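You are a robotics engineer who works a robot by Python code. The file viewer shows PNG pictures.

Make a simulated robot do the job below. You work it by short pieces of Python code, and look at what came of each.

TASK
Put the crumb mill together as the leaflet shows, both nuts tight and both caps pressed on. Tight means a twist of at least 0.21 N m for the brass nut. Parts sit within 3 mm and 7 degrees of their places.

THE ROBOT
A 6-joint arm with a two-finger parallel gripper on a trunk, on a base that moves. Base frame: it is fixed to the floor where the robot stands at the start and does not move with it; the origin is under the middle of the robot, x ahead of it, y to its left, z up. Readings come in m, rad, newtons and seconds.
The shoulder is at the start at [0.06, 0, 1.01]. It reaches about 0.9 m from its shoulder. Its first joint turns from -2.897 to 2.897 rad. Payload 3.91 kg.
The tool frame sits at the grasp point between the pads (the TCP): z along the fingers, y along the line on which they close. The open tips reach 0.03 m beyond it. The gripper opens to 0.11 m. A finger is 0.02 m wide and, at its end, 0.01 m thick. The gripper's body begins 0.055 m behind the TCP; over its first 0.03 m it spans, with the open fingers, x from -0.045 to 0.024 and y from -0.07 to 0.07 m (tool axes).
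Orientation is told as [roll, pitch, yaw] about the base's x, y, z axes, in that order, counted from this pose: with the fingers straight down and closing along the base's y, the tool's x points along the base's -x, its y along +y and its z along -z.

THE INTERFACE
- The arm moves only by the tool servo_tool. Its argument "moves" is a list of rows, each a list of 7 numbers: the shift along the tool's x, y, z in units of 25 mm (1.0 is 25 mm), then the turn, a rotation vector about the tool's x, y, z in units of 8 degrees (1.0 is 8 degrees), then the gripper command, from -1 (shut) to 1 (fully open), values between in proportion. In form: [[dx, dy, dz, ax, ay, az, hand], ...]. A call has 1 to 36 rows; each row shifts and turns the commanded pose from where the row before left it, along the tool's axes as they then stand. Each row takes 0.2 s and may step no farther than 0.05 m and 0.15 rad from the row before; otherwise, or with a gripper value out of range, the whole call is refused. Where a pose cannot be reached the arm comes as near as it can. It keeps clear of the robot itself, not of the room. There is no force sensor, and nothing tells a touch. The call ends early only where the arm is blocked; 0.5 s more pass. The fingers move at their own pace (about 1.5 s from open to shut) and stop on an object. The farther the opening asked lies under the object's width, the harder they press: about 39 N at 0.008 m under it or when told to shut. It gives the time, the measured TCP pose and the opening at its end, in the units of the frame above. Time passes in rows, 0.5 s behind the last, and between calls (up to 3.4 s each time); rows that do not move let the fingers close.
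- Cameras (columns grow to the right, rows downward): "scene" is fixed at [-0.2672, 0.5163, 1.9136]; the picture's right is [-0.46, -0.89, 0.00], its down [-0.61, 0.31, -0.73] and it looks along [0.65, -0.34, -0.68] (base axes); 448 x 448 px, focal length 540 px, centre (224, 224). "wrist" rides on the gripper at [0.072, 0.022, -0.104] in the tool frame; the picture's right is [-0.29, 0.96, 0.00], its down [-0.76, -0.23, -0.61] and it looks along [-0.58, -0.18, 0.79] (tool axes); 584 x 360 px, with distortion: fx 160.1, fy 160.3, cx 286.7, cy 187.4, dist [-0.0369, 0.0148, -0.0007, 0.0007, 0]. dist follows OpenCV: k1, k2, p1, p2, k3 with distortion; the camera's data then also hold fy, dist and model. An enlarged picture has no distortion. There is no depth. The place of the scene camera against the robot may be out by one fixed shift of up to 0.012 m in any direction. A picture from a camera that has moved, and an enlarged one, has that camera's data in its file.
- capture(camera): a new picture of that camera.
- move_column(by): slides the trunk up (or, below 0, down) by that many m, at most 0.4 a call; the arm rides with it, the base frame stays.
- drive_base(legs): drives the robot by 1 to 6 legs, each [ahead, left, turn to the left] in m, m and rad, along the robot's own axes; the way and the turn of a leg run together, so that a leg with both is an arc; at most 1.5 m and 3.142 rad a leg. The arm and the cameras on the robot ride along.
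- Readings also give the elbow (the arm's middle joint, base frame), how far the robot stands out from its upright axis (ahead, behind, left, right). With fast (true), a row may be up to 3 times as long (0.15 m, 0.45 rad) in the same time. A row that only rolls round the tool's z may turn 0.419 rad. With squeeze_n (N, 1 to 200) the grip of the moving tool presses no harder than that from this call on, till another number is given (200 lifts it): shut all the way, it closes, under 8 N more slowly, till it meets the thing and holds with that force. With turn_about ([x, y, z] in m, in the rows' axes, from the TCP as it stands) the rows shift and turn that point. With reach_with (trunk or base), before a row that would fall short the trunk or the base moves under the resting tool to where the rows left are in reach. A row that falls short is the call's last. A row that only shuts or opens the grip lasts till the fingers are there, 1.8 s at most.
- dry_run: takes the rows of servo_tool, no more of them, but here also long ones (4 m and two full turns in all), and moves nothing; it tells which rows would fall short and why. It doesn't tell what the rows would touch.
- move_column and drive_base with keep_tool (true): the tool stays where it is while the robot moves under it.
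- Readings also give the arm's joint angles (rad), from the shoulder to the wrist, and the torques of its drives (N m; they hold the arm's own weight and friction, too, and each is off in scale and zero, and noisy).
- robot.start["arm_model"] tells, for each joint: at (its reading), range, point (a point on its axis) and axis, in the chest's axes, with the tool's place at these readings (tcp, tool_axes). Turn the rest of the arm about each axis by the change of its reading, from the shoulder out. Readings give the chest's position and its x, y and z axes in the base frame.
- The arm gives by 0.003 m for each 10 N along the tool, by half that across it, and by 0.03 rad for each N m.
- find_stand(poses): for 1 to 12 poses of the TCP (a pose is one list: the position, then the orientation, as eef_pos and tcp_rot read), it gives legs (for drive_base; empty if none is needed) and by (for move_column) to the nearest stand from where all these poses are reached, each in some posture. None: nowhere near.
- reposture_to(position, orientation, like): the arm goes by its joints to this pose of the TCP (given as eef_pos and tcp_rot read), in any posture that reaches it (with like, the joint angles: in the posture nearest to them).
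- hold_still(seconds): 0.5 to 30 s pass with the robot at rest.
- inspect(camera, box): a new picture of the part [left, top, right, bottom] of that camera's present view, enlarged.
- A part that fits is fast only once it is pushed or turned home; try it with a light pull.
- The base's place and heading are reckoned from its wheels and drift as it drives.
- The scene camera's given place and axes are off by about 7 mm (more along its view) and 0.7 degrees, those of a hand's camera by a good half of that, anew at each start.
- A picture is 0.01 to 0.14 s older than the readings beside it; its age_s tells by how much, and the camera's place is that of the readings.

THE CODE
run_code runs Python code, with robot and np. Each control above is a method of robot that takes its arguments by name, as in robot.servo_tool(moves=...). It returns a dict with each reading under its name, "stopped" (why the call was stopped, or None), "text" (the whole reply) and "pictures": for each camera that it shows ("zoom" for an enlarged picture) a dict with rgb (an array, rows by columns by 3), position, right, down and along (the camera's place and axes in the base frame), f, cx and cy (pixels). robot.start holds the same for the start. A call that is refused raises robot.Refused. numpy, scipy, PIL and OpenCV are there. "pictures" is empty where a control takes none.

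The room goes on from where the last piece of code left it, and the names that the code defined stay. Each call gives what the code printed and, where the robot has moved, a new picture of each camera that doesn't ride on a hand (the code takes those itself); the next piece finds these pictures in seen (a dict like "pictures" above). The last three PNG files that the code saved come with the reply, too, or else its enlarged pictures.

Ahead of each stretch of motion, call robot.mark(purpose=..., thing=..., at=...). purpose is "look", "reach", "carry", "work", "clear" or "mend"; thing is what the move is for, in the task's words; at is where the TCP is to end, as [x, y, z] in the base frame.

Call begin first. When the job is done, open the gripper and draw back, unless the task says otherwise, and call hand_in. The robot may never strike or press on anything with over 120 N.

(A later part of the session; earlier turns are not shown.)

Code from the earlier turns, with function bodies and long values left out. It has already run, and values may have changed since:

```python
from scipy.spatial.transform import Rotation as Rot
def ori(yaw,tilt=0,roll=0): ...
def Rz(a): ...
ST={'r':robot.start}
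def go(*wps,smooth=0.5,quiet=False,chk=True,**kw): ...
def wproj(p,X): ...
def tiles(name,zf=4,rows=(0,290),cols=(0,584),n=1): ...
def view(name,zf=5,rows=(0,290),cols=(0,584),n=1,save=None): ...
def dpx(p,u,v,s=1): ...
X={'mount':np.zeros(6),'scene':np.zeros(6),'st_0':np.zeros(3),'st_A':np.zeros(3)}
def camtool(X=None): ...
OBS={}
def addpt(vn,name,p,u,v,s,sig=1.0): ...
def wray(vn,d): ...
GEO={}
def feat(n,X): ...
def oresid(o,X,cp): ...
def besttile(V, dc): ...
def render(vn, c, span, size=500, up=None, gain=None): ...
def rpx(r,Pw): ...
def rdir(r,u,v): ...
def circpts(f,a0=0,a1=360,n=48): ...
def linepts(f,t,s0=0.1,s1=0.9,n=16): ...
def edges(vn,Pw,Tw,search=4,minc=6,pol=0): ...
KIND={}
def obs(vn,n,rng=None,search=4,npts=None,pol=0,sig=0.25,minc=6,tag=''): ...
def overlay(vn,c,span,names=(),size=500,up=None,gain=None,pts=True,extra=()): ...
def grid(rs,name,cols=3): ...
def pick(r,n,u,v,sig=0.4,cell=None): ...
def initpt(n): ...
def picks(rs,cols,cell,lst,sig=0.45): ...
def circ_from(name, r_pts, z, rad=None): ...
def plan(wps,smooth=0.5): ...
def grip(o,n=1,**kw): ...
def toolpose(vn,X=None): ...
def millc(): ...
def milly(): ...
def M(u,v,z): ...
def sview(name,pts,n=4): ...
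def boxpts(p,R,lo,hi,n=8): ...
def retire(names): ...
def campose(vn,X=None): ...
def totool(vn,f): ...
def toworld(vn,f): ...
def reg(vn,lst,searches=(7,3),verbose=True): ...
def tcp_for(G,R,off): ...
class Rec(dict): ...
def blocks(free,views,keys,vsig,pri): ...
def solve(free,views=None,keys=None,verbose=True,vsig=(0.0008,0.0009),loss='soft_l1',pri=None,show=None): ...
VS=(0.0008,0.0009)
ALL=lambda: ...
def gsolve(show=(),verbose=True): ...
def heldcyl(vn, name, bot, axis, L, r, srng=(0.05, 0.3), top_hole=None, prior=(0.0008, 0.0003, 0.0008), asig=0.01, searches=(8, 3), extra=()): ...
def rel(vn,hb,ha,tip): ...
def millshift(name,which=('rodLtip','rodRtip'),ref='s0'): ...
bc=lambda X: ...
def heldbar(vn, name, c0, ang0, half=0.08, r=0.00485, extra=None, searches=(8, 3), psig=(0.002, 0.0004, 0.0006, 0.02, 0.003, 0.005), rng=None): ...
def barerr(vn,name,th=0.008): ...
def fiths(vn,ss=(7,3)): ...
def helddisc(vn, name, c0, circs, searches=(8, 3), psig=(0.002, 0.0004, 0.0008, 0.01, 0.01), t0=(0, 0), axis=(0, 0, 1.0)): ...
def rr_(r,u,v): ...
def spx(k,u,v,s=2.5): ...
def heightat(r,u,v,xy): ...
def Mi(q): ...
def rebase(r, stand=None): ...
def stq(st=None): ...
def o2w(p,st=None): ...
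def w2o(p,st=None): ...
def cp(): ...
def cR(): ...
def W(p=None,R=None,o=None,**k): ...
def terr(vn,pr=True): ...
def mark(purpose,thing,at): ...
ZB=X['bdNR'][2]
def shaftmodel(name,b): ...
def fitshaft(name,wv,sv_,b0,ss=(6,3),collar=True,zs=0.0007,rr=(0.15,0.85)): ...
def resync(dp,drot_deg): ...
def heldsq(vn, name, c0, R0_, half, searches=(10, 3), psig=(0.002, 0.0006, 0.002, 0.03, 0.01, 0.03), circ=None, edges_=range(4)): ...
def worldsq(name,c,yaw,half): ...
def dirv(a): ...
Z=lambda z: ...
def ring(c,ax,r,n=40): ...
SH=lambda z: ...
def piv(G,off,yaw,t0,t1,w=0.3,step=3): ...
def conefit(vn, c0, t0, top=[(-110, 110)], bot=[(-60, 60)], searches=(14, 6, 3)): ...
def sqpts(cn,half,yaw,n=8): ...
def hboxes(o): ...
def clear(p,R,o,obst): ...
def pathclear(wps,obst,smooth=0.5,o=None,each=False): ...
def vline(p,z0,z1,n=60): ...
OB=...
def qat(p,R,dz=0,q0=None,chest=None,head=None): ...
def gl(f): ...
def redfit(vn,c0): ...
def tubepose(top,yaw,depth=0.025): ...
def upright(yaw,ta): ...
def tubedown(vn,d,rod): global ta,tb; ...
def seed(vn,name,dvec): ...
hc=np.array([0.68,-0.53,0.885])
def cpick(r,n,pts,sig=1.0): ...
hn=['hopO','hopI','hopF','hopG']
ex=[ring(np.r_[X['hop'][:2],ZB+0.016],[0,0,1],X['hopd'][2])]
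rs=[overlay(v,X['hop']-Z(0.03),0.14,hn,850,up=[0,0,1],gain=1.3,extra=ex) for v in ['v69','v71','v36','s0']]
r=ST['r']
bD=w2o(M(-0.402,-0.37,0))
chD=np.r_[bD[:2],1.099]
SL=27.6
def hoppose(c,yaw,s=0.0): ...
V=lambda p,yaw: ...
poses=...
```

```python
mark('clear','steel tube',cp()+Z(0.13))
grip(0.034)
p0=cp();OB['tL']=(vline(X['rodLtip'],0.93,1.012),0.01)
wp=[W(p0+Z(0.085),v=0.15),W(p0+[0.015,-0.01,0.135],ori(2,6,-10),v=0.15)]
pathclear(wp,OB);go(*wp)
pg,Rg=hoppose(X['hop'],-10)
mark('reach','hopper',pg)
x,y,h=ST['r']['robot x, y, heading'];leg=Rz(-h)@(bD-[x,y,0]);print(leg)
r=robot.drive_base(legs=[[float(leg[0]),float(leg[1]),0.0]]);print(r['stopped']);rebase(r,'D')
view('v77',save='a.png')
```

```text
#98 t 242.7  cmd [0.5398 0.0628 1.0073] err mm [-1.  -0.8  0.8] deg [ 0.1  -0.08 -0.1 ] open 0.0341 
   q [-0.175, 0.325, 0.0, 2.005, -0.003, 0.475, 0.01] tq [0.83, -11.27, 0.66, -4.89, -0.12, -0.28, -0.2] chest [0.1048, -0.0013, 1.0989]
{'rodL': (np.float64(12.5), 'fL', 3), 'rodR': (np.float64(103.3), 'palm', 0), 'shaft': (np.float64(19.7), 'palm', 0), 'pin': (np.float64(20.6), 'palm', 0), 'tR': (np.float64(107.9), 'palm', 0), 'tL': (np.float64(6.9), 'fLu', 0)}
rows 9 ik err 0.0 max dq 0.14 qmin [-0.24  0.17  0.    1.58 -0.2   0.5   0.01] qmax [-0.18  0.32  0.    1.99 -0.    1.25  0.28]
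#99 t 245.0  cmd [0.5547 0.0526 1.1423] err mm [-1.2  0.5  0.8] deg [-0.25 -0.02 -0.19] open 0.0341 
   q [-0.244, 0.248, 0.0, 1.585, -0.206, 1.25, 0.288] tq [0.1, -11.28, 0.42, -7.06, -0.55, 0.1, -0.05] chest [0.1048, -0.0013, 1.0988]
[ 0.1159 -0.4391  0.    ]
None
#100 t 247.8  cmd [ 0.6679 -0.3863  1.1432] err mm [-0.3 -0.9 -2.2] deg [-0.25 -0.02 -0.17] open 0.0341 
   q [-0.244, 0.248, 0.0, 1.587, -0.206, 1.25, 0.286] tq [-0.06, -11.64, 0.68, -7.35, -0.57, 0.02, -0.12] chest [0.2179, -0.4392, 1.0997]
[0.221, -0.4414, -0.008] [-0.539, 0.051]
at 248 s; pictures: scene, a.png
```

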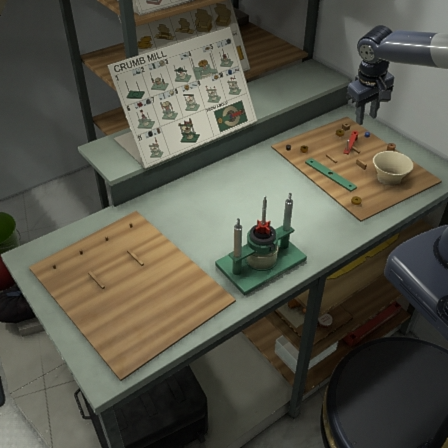

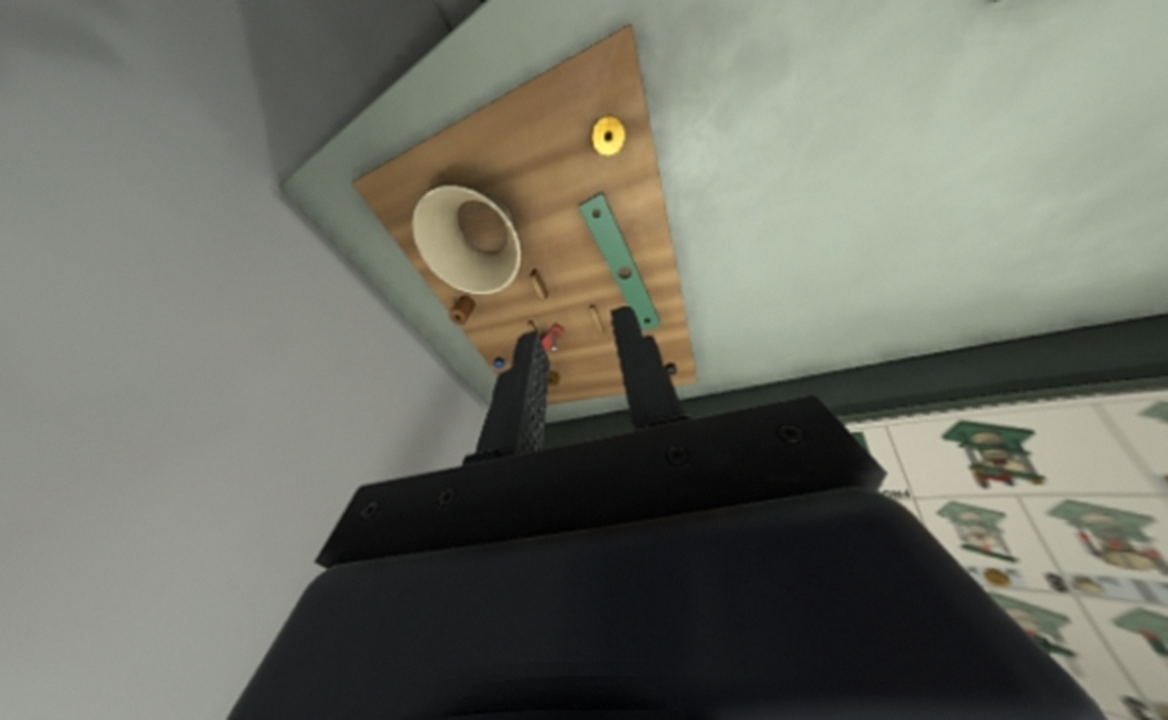

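```python
print(VS)
names_=['nutN','barB','barC','barA','grip','pin']
rs=[overlay('v77',X[n],0.06,[n],500,up=[1,0,0],gain=1.2) for n in names_]
grid(rs,'b.png',3)
```

```text
(0.0008, 0.0009)
at 248 s; pictures: b.png
```

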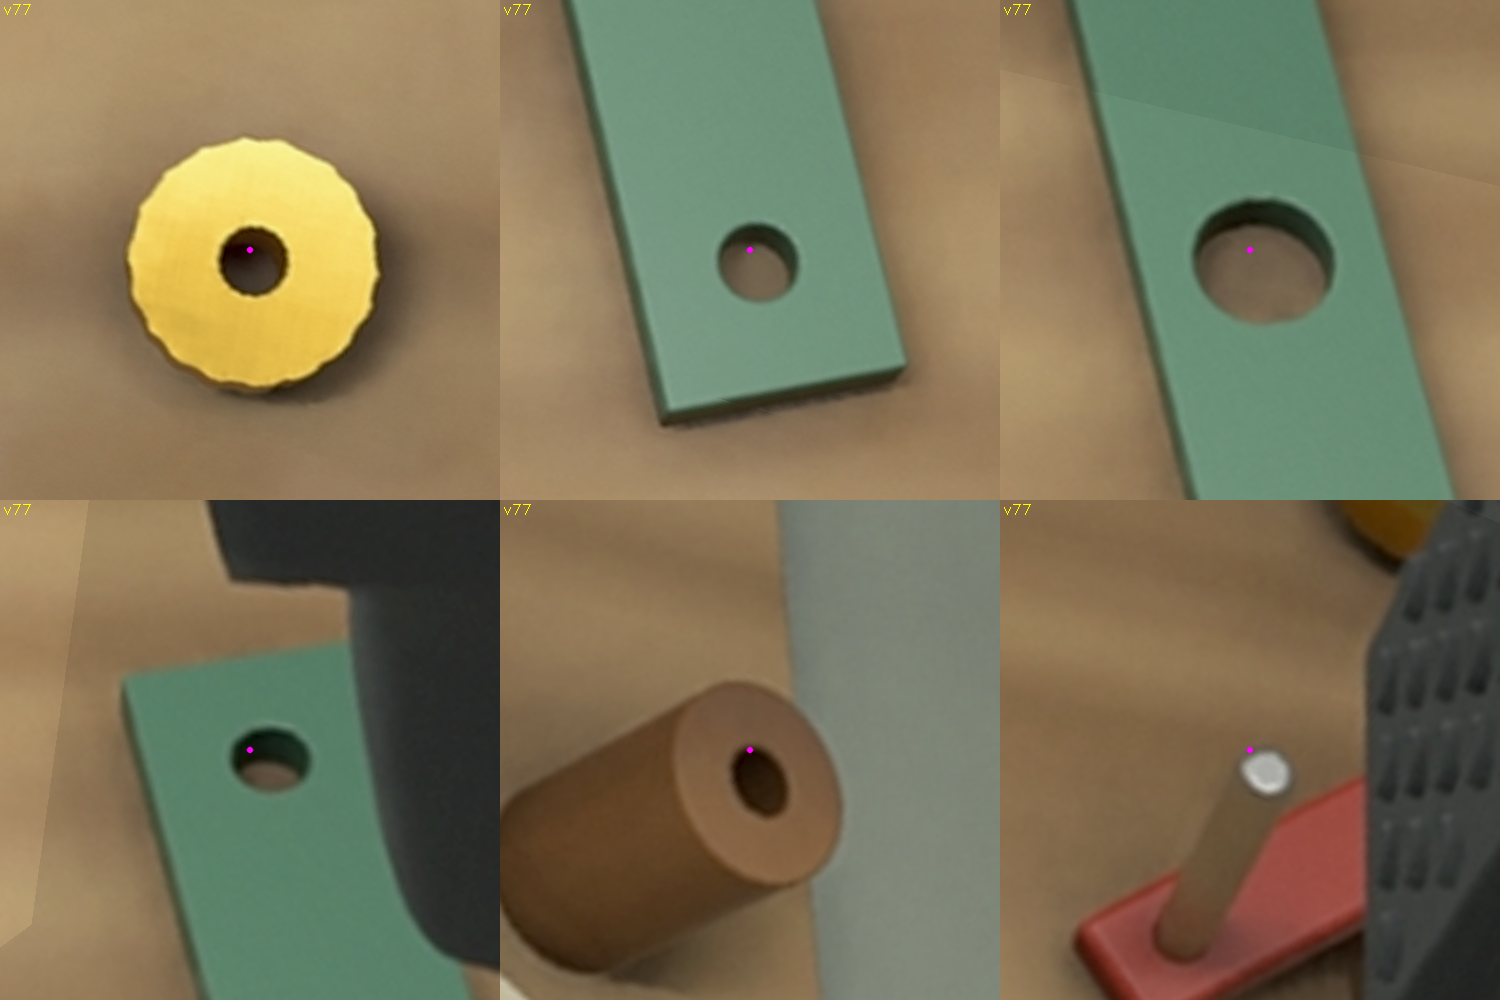

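```python
picks(rs,3,500,[('nutN',254,261),('barB',758,263),('barC',1264,261),('barA',271,760),('grip',760,782),('pin',1266,772)])
X['vw_v77']=np.zeros(6)
solve(['st_D','vw_v77'],views=['v77'],pri={})
obs('v77','hopO',None,search=5,npts=30,sig=0.4);obs('v77','hopI',None,search=3,npts=30,sig=0.4)
solve(['st_D','vw_v77','hop'],views=['v77','v69','v36','s0','v64'],pri={})
terr('v77')
pg,Rg=hoppose(X['hop'],-10);print(pg)
sview('s77',[SH(0.97),X['rodLtip']-Z(0.05),X['rodRtip']-Z(0.05),SH(1.06),SH(0.89)])
ms=millshift('s77b')
ex=[ring(SH(0.986),[0,0,1],0.012),ring(SH(0.964),[0,0,1],0.012)]+[ring(np.r_[X[k][:2],z],[0,0,1],0.0099) for z in (0.9245,1.020) for k in('rodLtip','rodRtip')]
grid([overlay('v77',X['hop'],0.14,hn,850,up=[1,0,0]),overlay('s77',SH(0.98),0.22,['rg2O'],850,up=[0,0,1],extra=ex)],'b.png',2)
```

```text
st_D [-0.87  6.65 20.01] +- [1.01 0.71 1.24]
vw_v77 [ 1.28  0.27  0.08 -0.44 -0.62  0.21] +- [0.79 0.59 0.39 0.89 1.01 0.8 ]
cost 4.3 n 36 bad: {}
st_D [-0.74  6.7  19.77] +- [1.01 0.67 1.14]
vw_v77 [ 1.27  0.28 -0.17 -0.48 -0.79  0.21] +- [0.79 0.59 0.31 0.82 1.   0.8 ]
hop [ 689.84 -541.14  908.47] +- [0.07 0.08 0.11]
cost 23.1 n 238 bad: {('v69', 'hopF'): 2.4, ('s0', 'hopF'): 1.8}
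v77 tool [ 0.6741 -0.378   1.1423] -cmd mm [-0.7  -0.66 -0.82] deg [-0.18  0.05 -0.19]
[ 0.6999 -0.484   0.9085]
rodLtip shift in scene picture mm [ 0.03 -0.32] cc 0.857
rodRtip shift in scene picture mm [ 0.03 -0.33] cc 0.855
at 248 s; pictures: b.png
```

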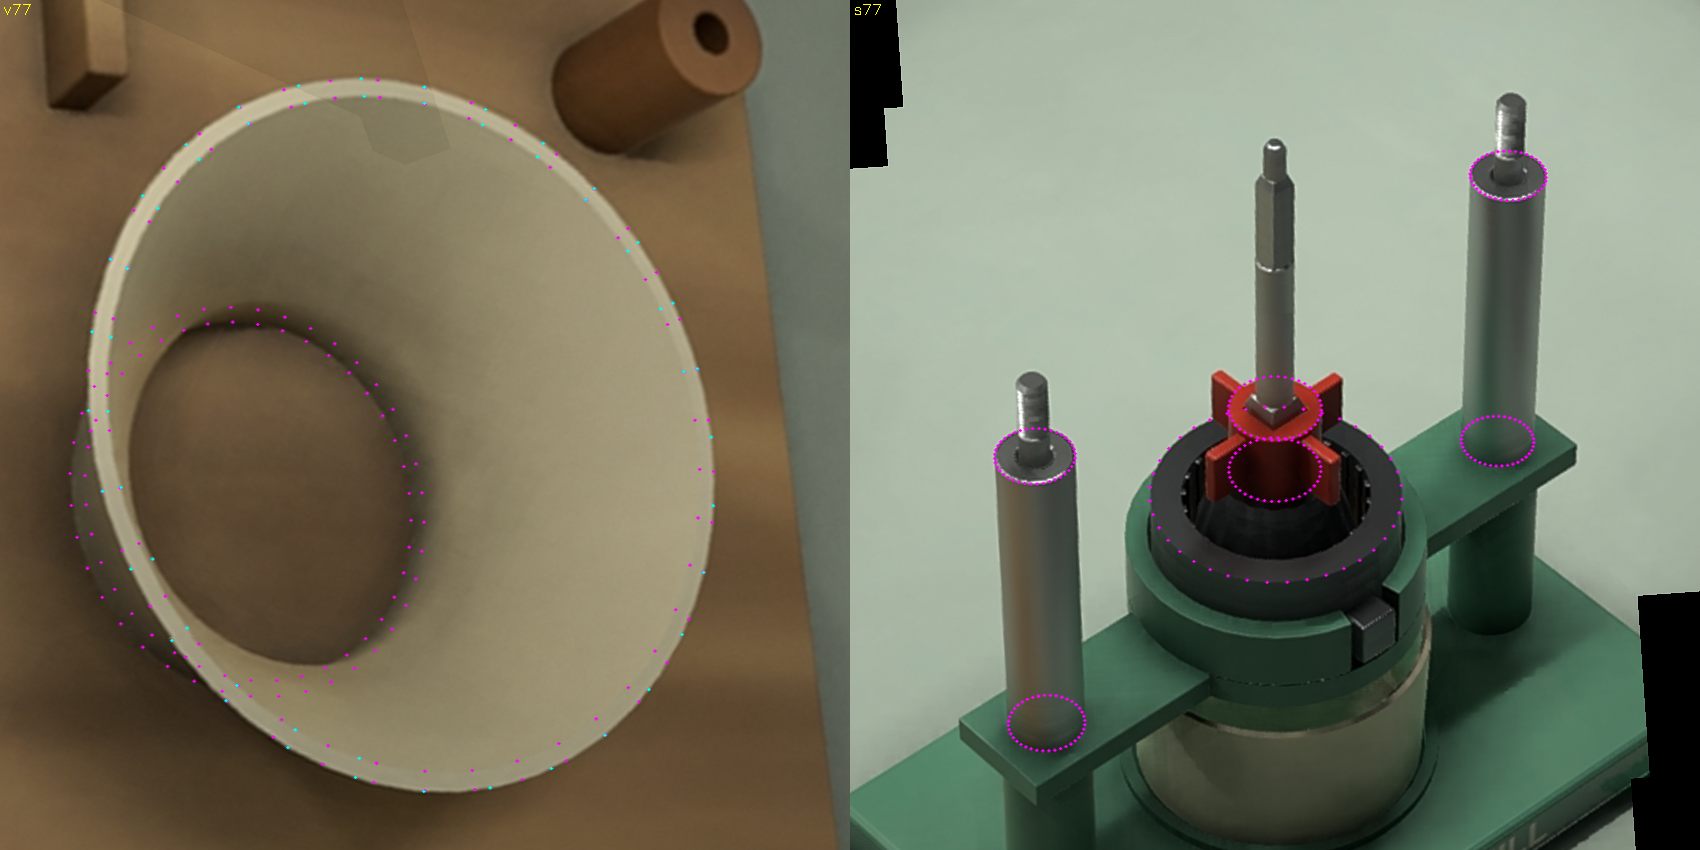

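```python
go(W(pg-0.09*Rg[:,2]+Z(0.01),Rg,0.026,v=0.2),W(pg-0.024*Rg[:,2],v=0.12))
view('v78',save='a.png')
reg('v78',[('hopO',(130,380),dict(npts=30,sig=0.5))],searches=(14,4))
print(totool('v78',pg))
grid([overlay('v78',X['hop']-Z(0.02),0.15,hn,900,up=[0,0,1])],'b.png',1)
```

```text
rows 10 ik err 0.0 max dq 0.1 qmin [-0.24  0.27  0.    1.58 -0.56  0.97  0.3 ] qmax [-0.12  0.78  0.    1.63 -0.22  1.24  0.69]
#101 t 250.2  cmd [ 0.6931 -0.4825  0.9297] err mm [ 1.4 -2.4 -0.6] deg [-0.07  0.01 -0.1 ] open 0.0256 
   q [-0.122, 0.771, 0.0, 1.637, -0.565, 0.972, 0.691] tq [0.08, -17.93, 0.58, -4.27, -0.52, 0.46, -0.15] chest [0.2184, -0.4394, 1.0997]
vw_v78 [ 0.18 -0.17 -0.05  0.47 -0.22  0.43] +- [0.18 0.25 0.22 0.89 0.8  0.98]
cost 5.6 n 42 bad: {}
v78 tool [ 0.7013 -0.4746  0.9294] -cmd mm [-0.59 -1.55 -0.29] deg [-0.16  0.06 -0.22]
[-0.0004  0.0014  0.023 ]
at 250 s; pictures: scene, a.png, b.png
```

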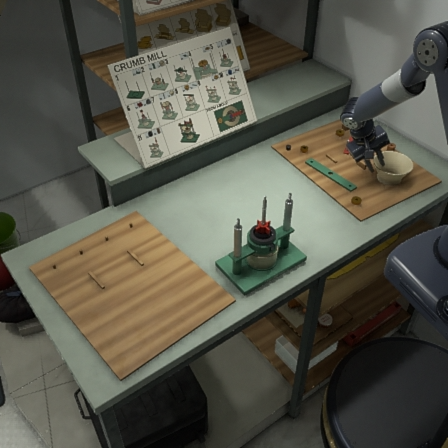

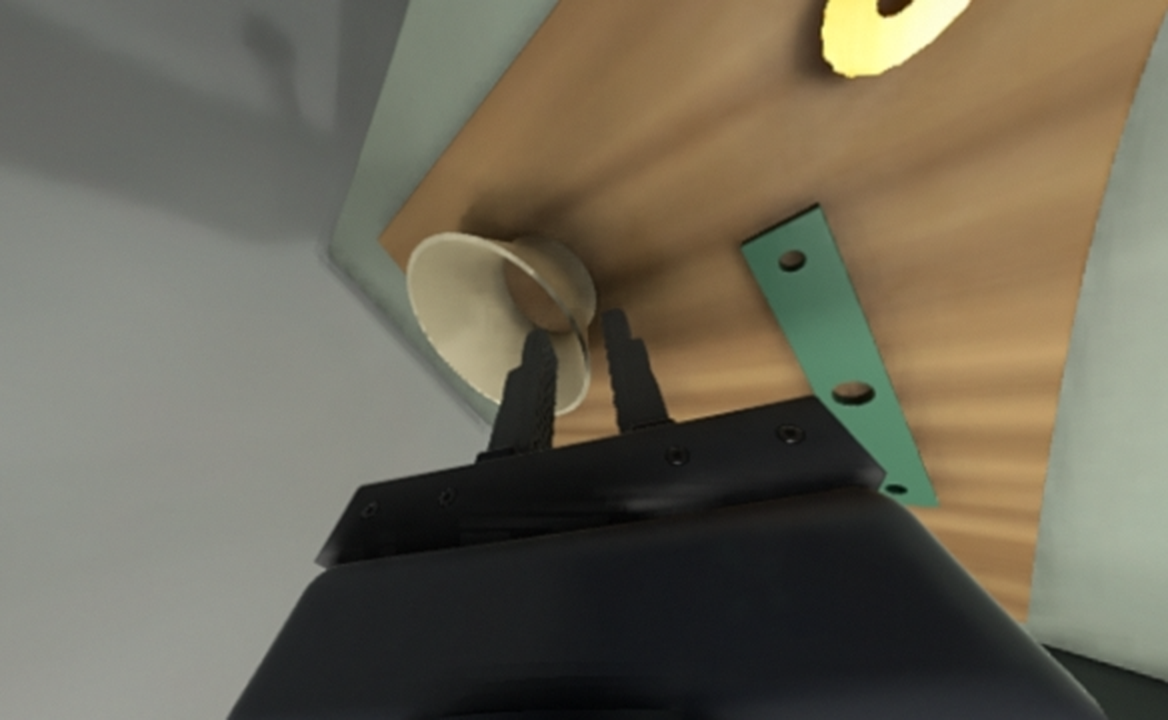

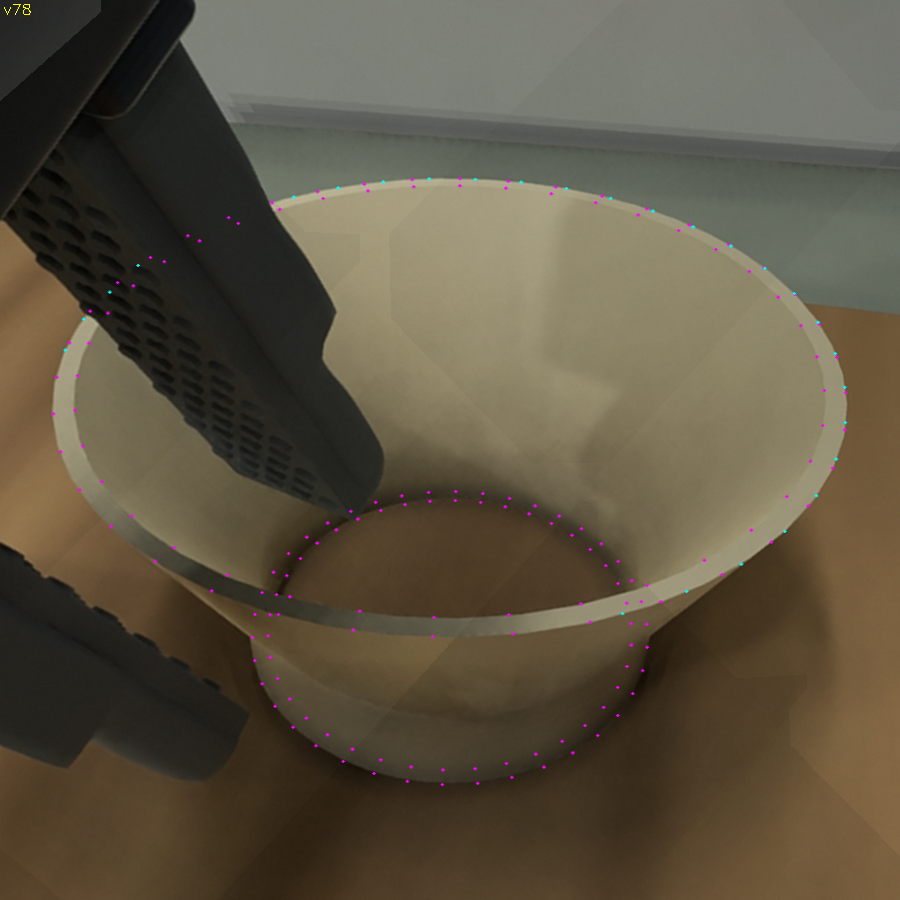

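```python
e=terr('v78',False)
go(W(pg-e*[0.8,0.8,0.3],o=0.016,v=0.06),smooth=0.3)
grip(0.0004,squeeze_n=25)
mark('carry','hopper',hoppose(np.r_[X['hs'][:2],1.002],68)[0])
go(W(cp()+Z(0.05),v=0.1),smooth=0.3)
view('v79',save='a.png')
Rh=ori(0,0,-SL);hax=Rh.T@[0,0,-1.];hc0=Rh.T@(-0.058*dirv(90))
def hopfit(vn,c0,t0=(0,0),searches=(14,5,3)):
    helddisc(vn,'Hho',c0,{'O':(0,0.06,[(-20,200)]),},searches=searches,psig=(0.002,0.002,0.002,0.05,0.05),t0=t0,axis=hax)
campose('hv79')
ex=[ring(hc0,hax,0.06),ring(hc0+0.0607*hax,hax,0.037)]
grid([overlay('hv79',hc0+0.02*hax,0.15,[],900,up=-hax,extra=ex)],'b.png',1)
```

```text
rows 4 ik err 0.0 max dq 0.02 qmin [-0.12  0.78  0.    1.63 -0.59  0.92  0.69] qmax [-0.1   0.82  0.    1.64 -0.57  0.97  0.71]
#102 t 251.3  cmd [ 0.6914 -0.4922  0.9086] err mm [ 0.7 -1.5  0.2] deg [-0.15  0.21 -0.15] open 0.0156 
   q [-0.101, 0.819, 0.0, 1.644, -0.595, 0.922, 0.714] tq [0.93, -17.89, 0.26, -3.88, -0.62, 0.37, -0.1] chest [0.2198, -0.4399, 1.0998]
#103 t 252.8  cmd [ 0.6914 -0.4922  0.9086] err mm [-1.5 -2.7  0.2] deg [-0.3   0.35 -0.04] open 0.0021 
   q [-0.101, 0.817, 0.0, 1.646, -0.593, 0.923, 0.712] tq [0.49, -17.68, 0.36, -4.54, -0.59, 0.56, -0.14] chest [0.2198, -0.4399, 1.0998]
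rows 4 ik err 0.0 max dq 0.04 qmin [-0.1   0.71  0.    1.64 -0.59  0.93  0.64] qmax [-0.1   0.8   0.    1.65 -0.55  1.02  0.7 ]
#104 t 254.1  cmd [ 0.6914 -0.4922  0.9586] err mm [-0.7 -1.6 -0.5] deg [-0.21  0.22 -0.04] open 0.0021 
   q [-0.101, 0.705, 0.0, 1.641, -0.55, 1.023, 0.634] tq [0.24, -16.87, 0.33, -4.99, -0.7, 0.4, -0.12] chest [0.2197, -0.4399, 1.0998]
at 254 s; pictures: scene, a.png, b.png
```

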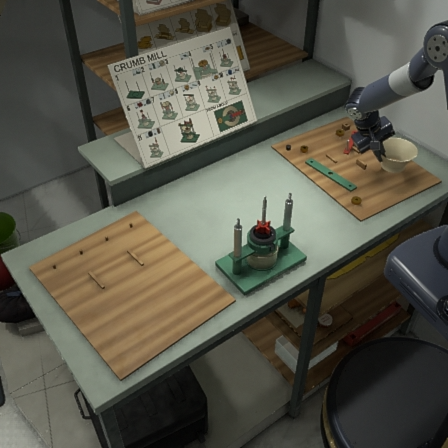

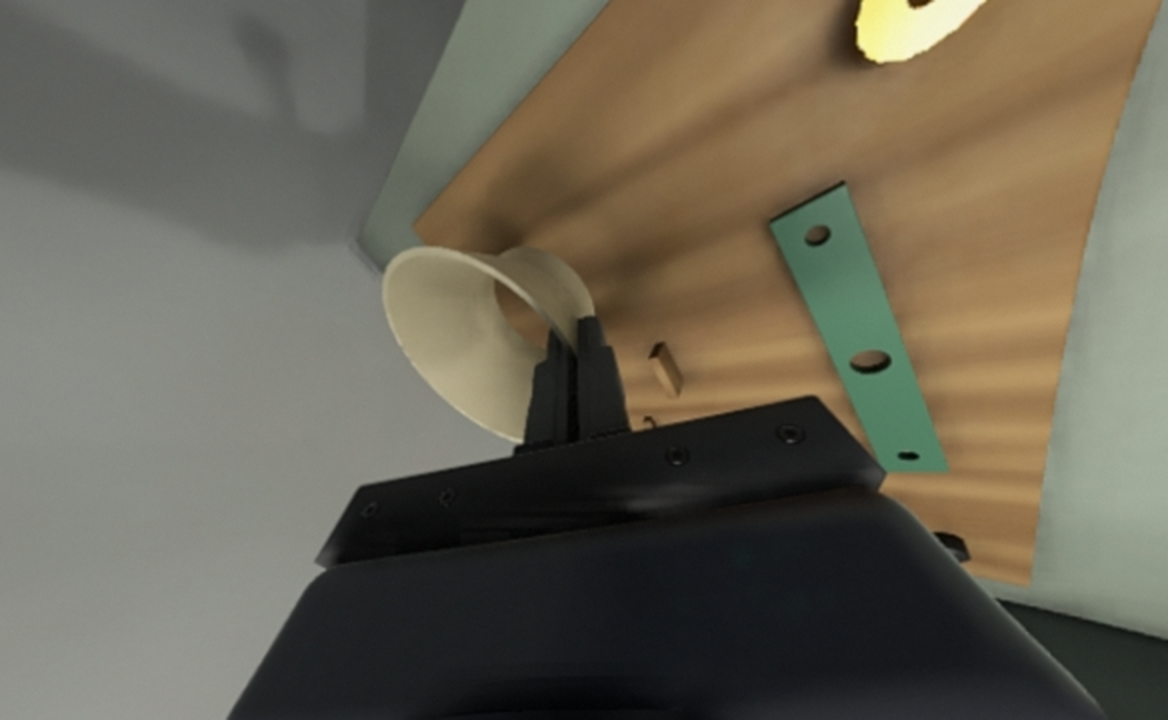

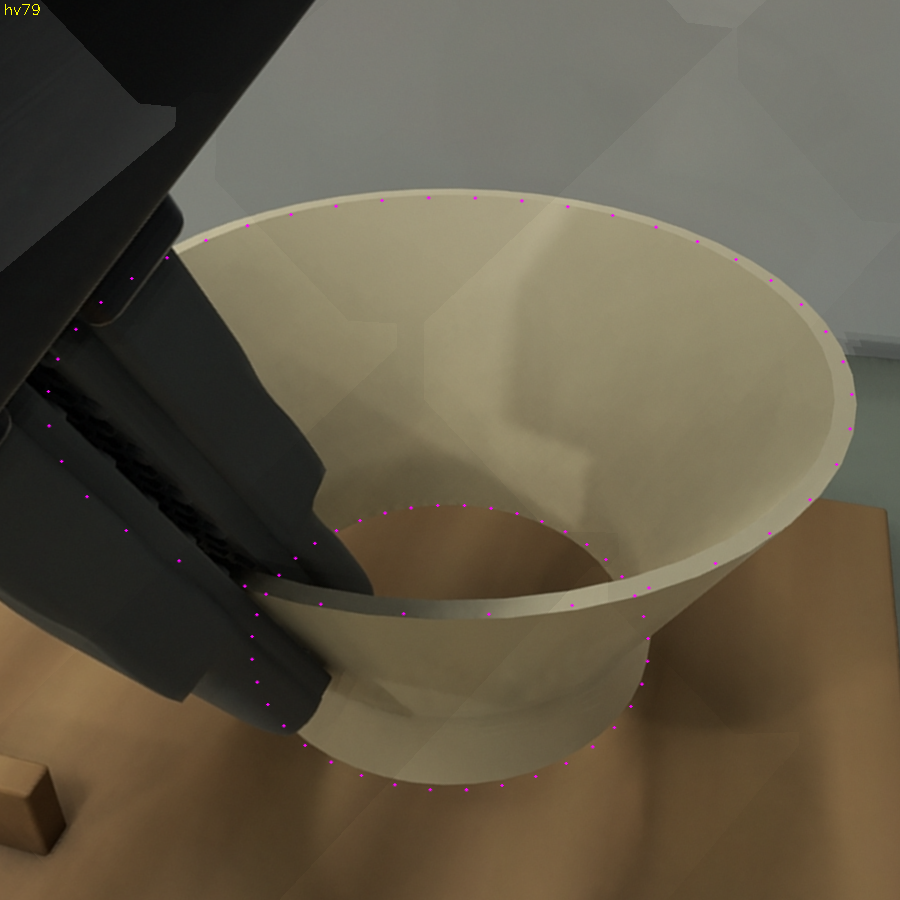

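```python
HC={'O':(0,0.06,[(195,340)]),'I':(0,0.0569,[(260,375)]),'F':(-0.0603,0.037,[(-40,50)]),'G':(-0.0603,0.034,[(185,250)])}
helddisc('v79','Hho',hc0-0.001*hax,{'O':HC['O'],'F':HC['F']},searches=(10,4),psig=(0.002,0.002,0.002,0.05,0.05),axis=hax)
x=X['Hho'].copy()
helddisc('v79','Hho',x[:3],HC,searches=(3,3),psig=(0.002,0.002,0.002,0.05,0.05),t0=x[3:],axis=hax)
hc1=X['Hho'][:3].copy();ha1=feat('HhoA',X);print(hc1,hc0,ha1,hax)
grid([overlay('hv79',hc0+0.02*hax,0.15,['Hho'+k for k in HC],900,up=-hax)],'b.png',1)
```

```text
Hho [  0.42 -51.66  25.79 -12.05 -10.82] +- [0.17 0.17 0.39 4.3  4.52]
cost 1.6 n 32 bad: {}
Hho [  0.56 -51.77  25.91 -13.8  -10.23] +- [0.07 0.13 0.19 1.31 2.44]
cost 5.8 n 51 bad: {('hv79', 'HhoG0'): 1.6}
Hho [  0.57 -51.77  25.92 -13.96 -10.24] +- [0.07 0.13 0.19 1.29 2.44]
cost 6.1 n 51 bad: {('hv79', 'HhoG0'): 1.7}
[ 0.0006 -0.0518  0.0259] [ 0.     -0.0514  0.0269] [-0.014   0.4542  0.8908] [0.     0.4633 0.8862]
at 254 s; pictures: b.png
```

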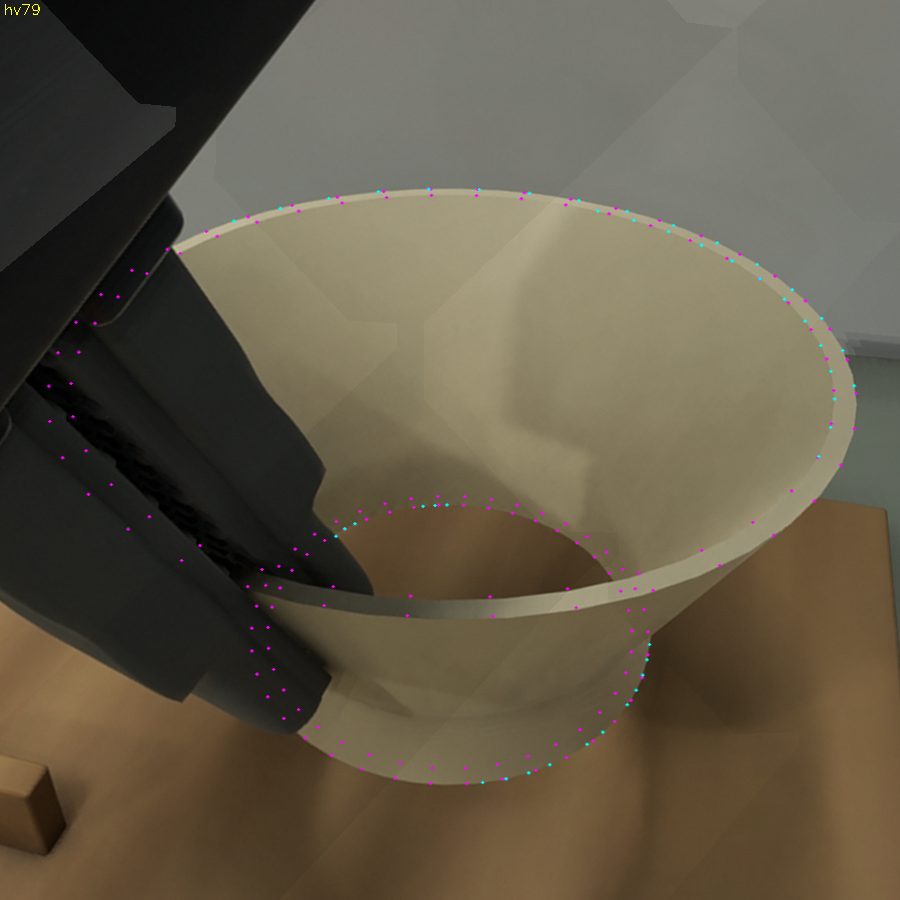

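```python
hbn=hc1+0.0603*ha1
def level(R,a,down=True):
    w=R@a*(-1 if down else 1);return Rot.from_rotvec(np.cross(w,[0,0,1])).as_matrix()@R
Rp=level(ori(68,0,-SL),ha1);cc=np.r_[X['rg2'][:2],0]
def hp(c,yaw): R=level(ori(yaw,0,-SL),ha1);return tcp_for(c,R,hbn),R
wp=[W(*hp(np.array([0.665,-0.44,1.02]),5),v=0.22),W(*hp(np.array([0.61,-0.24,1.095]),35),v=0.24,w=0.7),W(*hp(cc+Z(1.095),68),v=0.22,w=0.7),W(hp(cc+Z(1.02),68)[0],v=0.12),W(hp(cc+Z(0.964),68)[0],v=0.07)]
pathclear(wp,OB,o=0.003)
pp=plan(wp);hb_=np.array([o2w(p)+stq()[0]@R@hbn for p,R,o in pp]);print(np.c_[(hb_-cc)*1000].round(0)[6:18])
```

```text
{'rodL': (np.float64(53.0), 'fRu', 21), 'rodR': (np.float64(78.9), 'fL', 11), 'shaft': (np.float64(29.6), 'fR', 20), 'pin': (np.float64(31.7), 'fR', 16), 'tR': (np.float64(86.1), 'fR', 22), 'tL': (np.float64(47.2), 'fR', 22)}
[[  83. -344. 1054.]
 [  71. -301. 1070.]
 [  59. -256. 1084.]
 [  48. -212. 1093.]
 [  38. -166. 1095.]
 [  28. -120. 1095.]
 [  18.  -73. 1095.]
 [   8.  -31. 1093.]
 [   2.   -6. 1081.]
 [   0.    0. 1061.]
 [   0.    0. 1038.]
 [   0.    0. 1018.]]
at 254 s; pictures: none, as the robot has not moved
```

```python
go(*wp)
view('v80',save='a.png');sview('s80',[SH(0.96),SH(1.02)])
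KIND['tubeL']='line';GEO['tubeL']=lambda X:np.r_[X['rodLtip'][:2],0.924,X['rodLtip'][:2],1.020,0.0099]
KIND['tubeR']='line';GEO['tubeR']=lambda X:np.r_[X['rodRtip'][:2],0.924,X['rodRtip'][:2],1.020,0.0099]
nm2=['rodR','rodL','tipL','tipR','rg2O','hsO','sh2R','tubeL','tubeR']
grid([overlay('v80',SH(0.955),0.11,nm2,900,up=[0,0,1],gain=1.4),overlay('v80',X['rodRtip'],0.07,nm2,900,up=[0,0,1],gain=1.2)],'b.png',2)
```

```text
rows 23 ik err 0.0 max dq 0.12 qmin [-1.3   0.31  0.    1.16 -0.54  1.03  0.2 ] qmax [-0.12  0.74  0.    1.68 -0.44  1.5   0.63]
#105 t 259.3  cmd [0.5056 0.0086 1.0239] err mm [-1.1 -1.3 -2.1] deg [-0.32 -0.02 -0.12] open 0.0021 
   q [-1.295, 0.74, 0.0, 1.312, -0.501, 1.213, 0.326] tq [0.4, -20.06, 0.06, -6.69, -0.78, 0.27, -0.17] chest [0.2186, -0.4386, 1.0992]
at 259 s; pictures: scene, a.png, b.png
```

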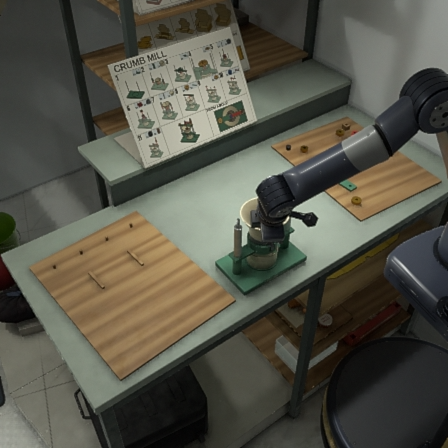

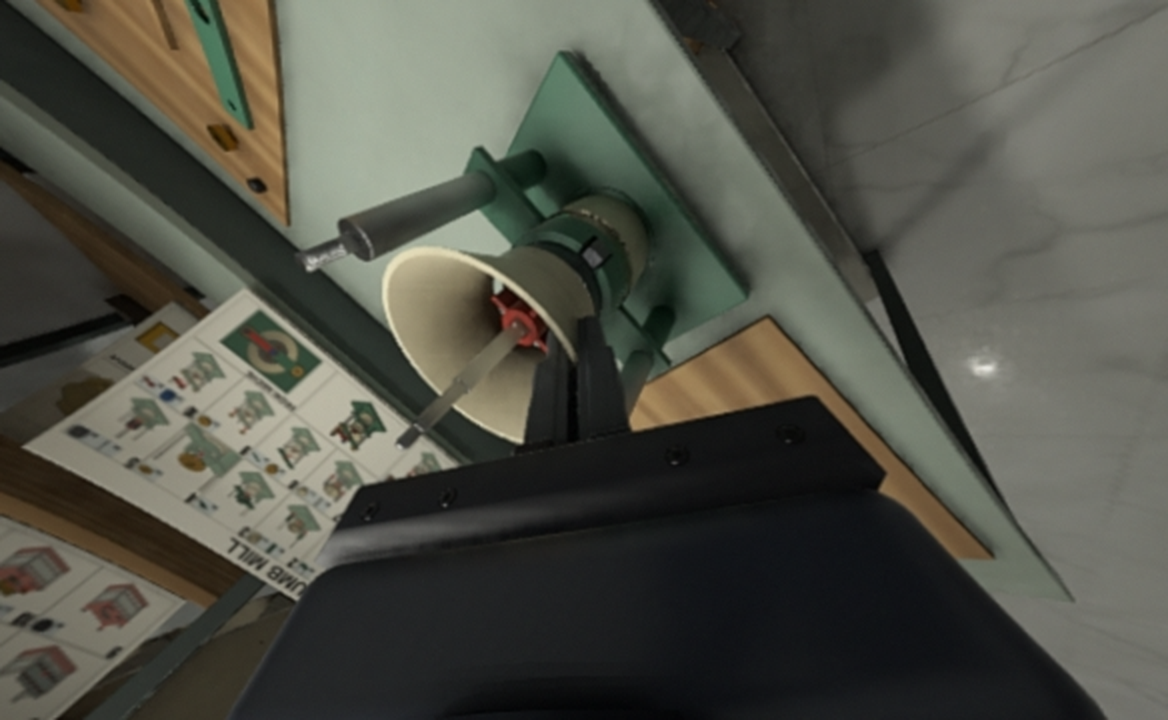

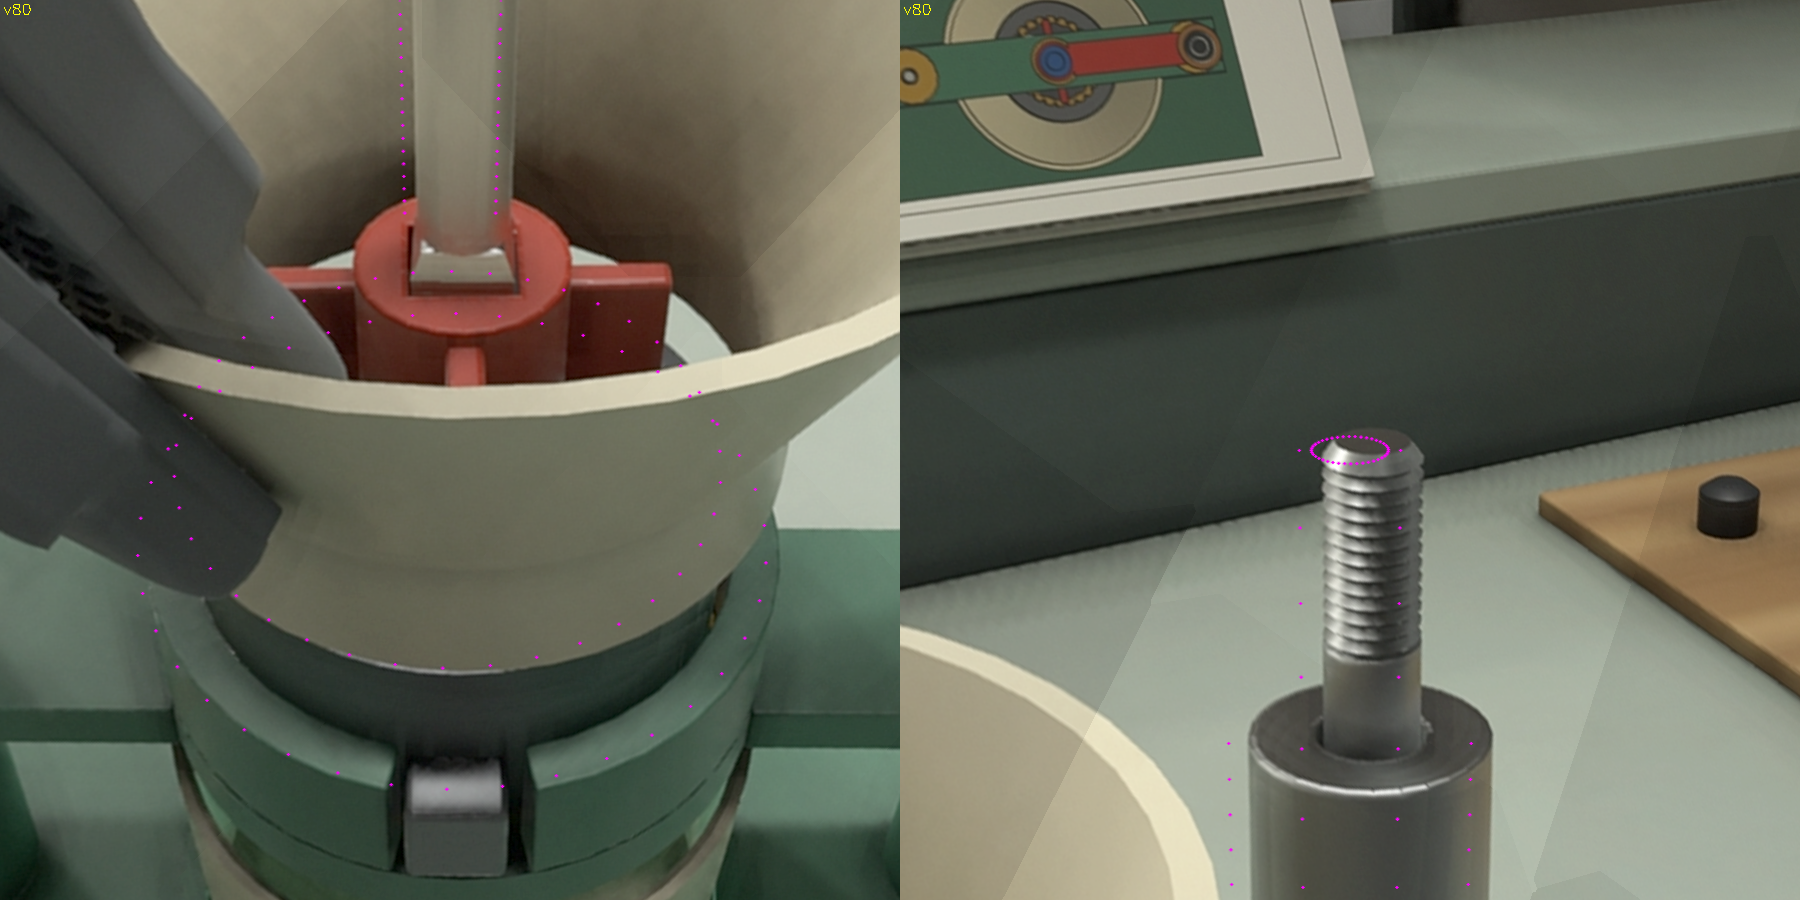

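```python
r2=overlay('v80',X['rodRtip'],0.07,[],900,up=[0,0,1]);pick(r2,'rodRtip',472,442,0.5)
X['vw_v80']=np.zeros(6);DV=['v77','v78','v80']
solve(['st_D']+['vw_'+v for v in DV],views=DV,pri={},verbose=False)
print(feat('hsO',X))
for s in (7,3):
    obs('v80','tubeR',(0.1,0.9),search=s,sig=0.5);obs('v80','sh2R',(0.1,0.9),search=s,sig=0.8);obs('v80','hsO',(205,260),search=s,sig=0.5,npts=12,tag='a');obs('v80','hsO',(125,175),search=s,sig=0.5,npts=12,tag='b')
    solve(['st_D','cmdoff_D']+['vw_'+v for v in DV],views=DV,pri={},verbose=s==3)
terr('v80')
x=X['Hho'].copy();helddisc('v80','Hho',hc1,{k:HC[k] for k in 'OIF'},searches=(3,3),psig=(0.001,0.001,0.001,0.02,0.02),t0=x[3:],axis=hax)
hc2=X['Hho'][:3].copy();ha2=feat('HhoA',X);hbn=hc2+0.0603*ha2
d,a=rel('v80',hbn,-ha2,X['rg2'][:3])
ex=[ring(toworld('v80',hbn),[0,0,1],0.037),ring(toworld('v80',hc2),[0,0,1],0.06)]
grid([overlay('v80',SH(0.955),0.11,nm2,900,up=[0,0,1],gain=1.4),overlay('s80',SH(0.97),0.16,nm2,900,up=[0,0,1],gain=1.2,extra=ex)],'b.png',2)
```

```text
[ 0.5588 -0.0084  0.942   0.0398]
st_D [-0.05  7.29 18.64] +- [0.52 0.45 0.89]
cmdoff_D [-0.81 -1.31 -0.81] +- [0.67 0.7  0.6 ]
vw_v77 [ 1.08 -0.15 -0.2  -0.7  -0.69  0.86] +- [0.55 0.47 0.3  0.82 0.89 0.87]
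vw_v78 [ 0.1  -0.6  -0.07  0.37 -0.21  0.44] +- [0.51 0.47 0.21 0.86 0.8  1.  ]
vw_v80 [ 0.2   0.9  -0.66  0.91 -0.29 -0.09] +- [0.5  0.47 0.19 0.75 0.84 0.75]
cost 26.7 n 230 bad: {}
v80 tool [0.5045 0.0136 1.0224] -cmd mm [-0.97 -1.27 -1.47] deg [-0.32  0.04 -0.16]
Hho [  0.59 -51.69  25.84 -15.45 -11.26] +- [0.06 0.13 0.21 1.19 2.57]
cost 1.9 n 49 bad: {}
Hho [  0.6  -51.7   25.85 -15.52 -11.3 ] +- [0.06 0.13 0.21 1.19 2.58]
cost 2.0 n 49 bad: {}
bottom-tip mm [-0.41 -1.09  6.55] axis tilt deg [-0.05  0.26]
at 259 s; pictures: b.png
```

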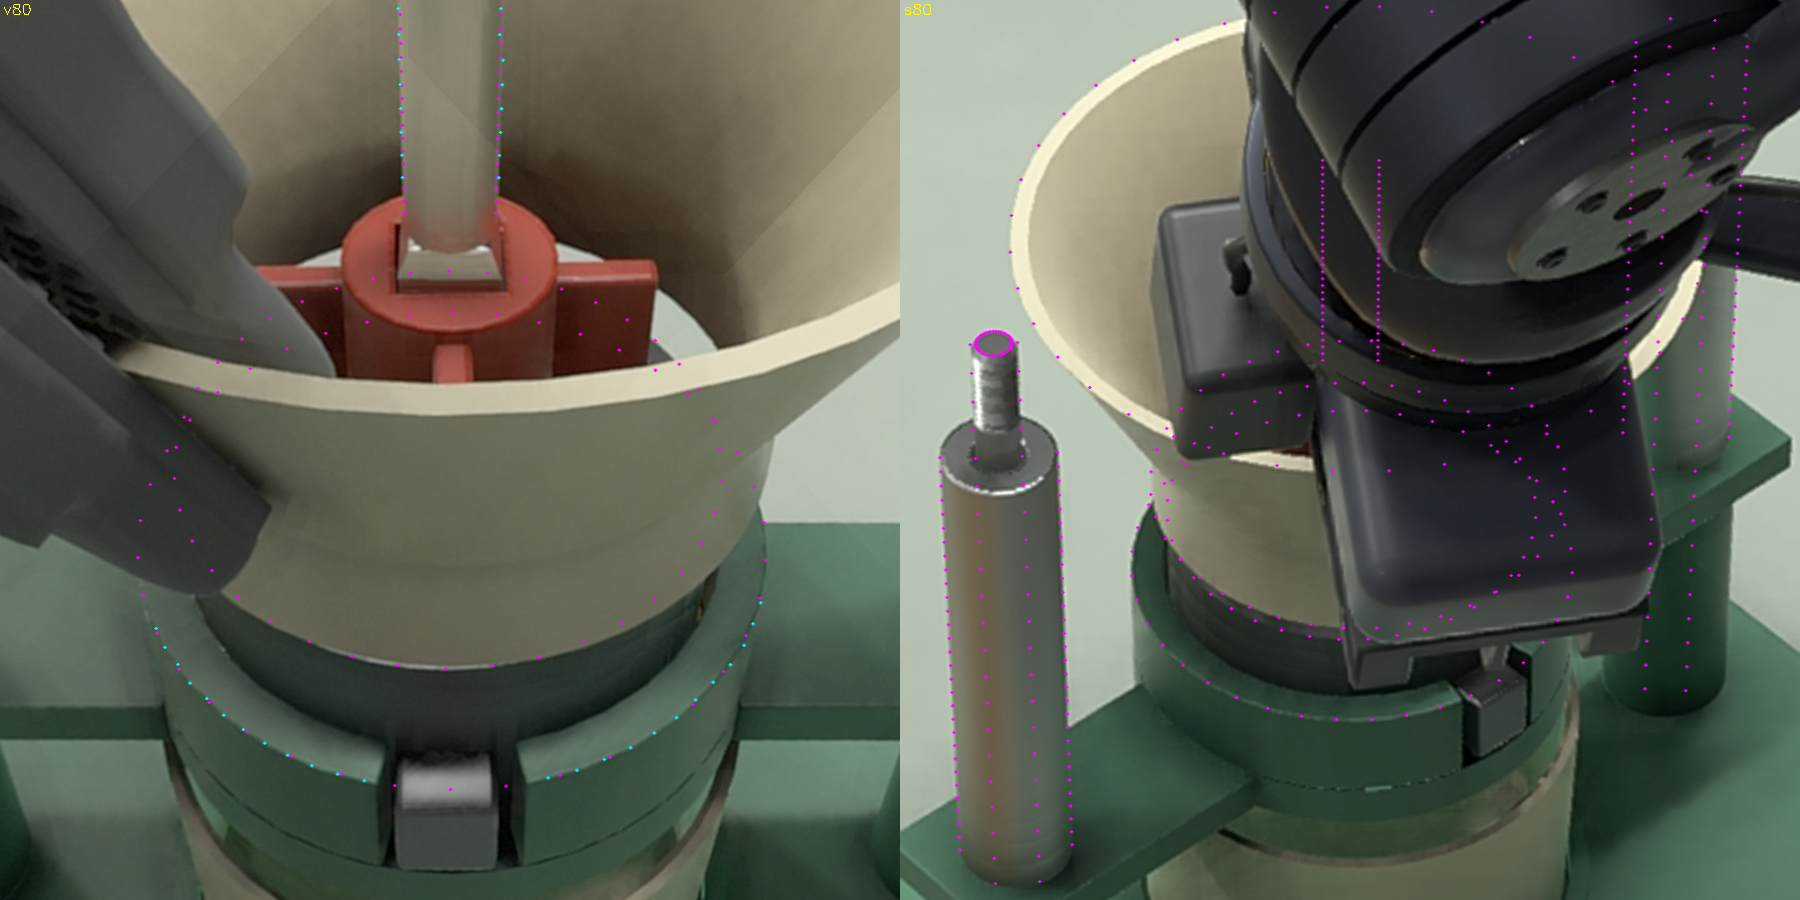

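```python
p=cp()+np.r_[d[:2],0]
go(W(p-Z(0.002),T=0.4),W(p+Z(d[2]-0.0132),v=0.025),smooth=0.25)
view('v81',save='a.png');sview('s81',[SH(0.96),SH(1.02)])
reg('v81',[('tubeR',(0.1,0.9),dict(sig=0.5)),('sh2R',(0.1,0.9),dict(sig=0.8)),('hsO',(205,260),dict(sig=0.5,npts=12,tag='a')),('hsO',(125,175),dict(sig=0.5,npts=12,tag='b'))],searches=(7,3))
x=X['Hho'].copy();helddisc('v81','Hho',hc2,{k:HC[k] for k in 'OI'},searches=(5,3),psig=(0.001,0.001,0.001,0.02,0.02),t0=x[3:],axis=hax)
hc3=X['Hho'][:3].copy();ha3=feat('HhoA',X)
rel('v81',hc3+0.0603*ha3,-ha3,np.r_[X['rg2'][:2],0.942])
ex=[ring(cc+Z(0.942),[0,0,1],0.037),ring(cc+Z(1.0023),[0,0,1],0.06)]
grid([overlay('v81',SH(0.955),0.11,nm2,900,up=[0,0,1],gain=1.4,extra=ex),overlay('s81',SH(0.97),0.16,[],900,up=[0,0,1],gain=1.2,extra=ex)],'b.png',2)
```

```text
rows 7 ik err 0.0 max dq 0.01 qmin [-1.29  0.74  0.    1.31 -0.51  1.17  0.32] qmax [-1.29  0.77  0.    1.32 -0.5   1.21  0.35]
#106 t 261.2  cmd [0.5061 0.0097 1.0041] err mm [ 0.4 -1.3 -2.6] deg [-0.31  0.16 -0.18] open 0.0021 
   q [-1.292, 0.773, 0.0, 1.325, -0.51, 1.173, 0.347] tq [0.74, -19.62, 0.29, -6.1, -0.8, 0.23, -0.23] chest [0.2185, -0.4386, 1.0992]
vw_v81 [ 0.17  0.67 -0.7   1.75  0.3   0.27] +- [0.18 0.17 0.28 1.   0.86 0.84]
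cost 21.5 n 87 bad: {('v81', 'hsOb'): 2.3}
v81 tool [0.5059 0.0145 1.0025] -cmd mm [ 0.05 -1.51 -1.61] deg [-0.27  0.09 -0.24]
Hho [  0.59 -51.74  25.93 -15.32 -11.32] +- [0.12 0.57 0.68 3.   2.68]
cost 0.8 n 35 bad: {}
bottom-tip mm [ 1.01 -0.3   0.64] axis tilt deg [0.   0.22]
at 261 s; pictures: scene, a.png, b.png
```

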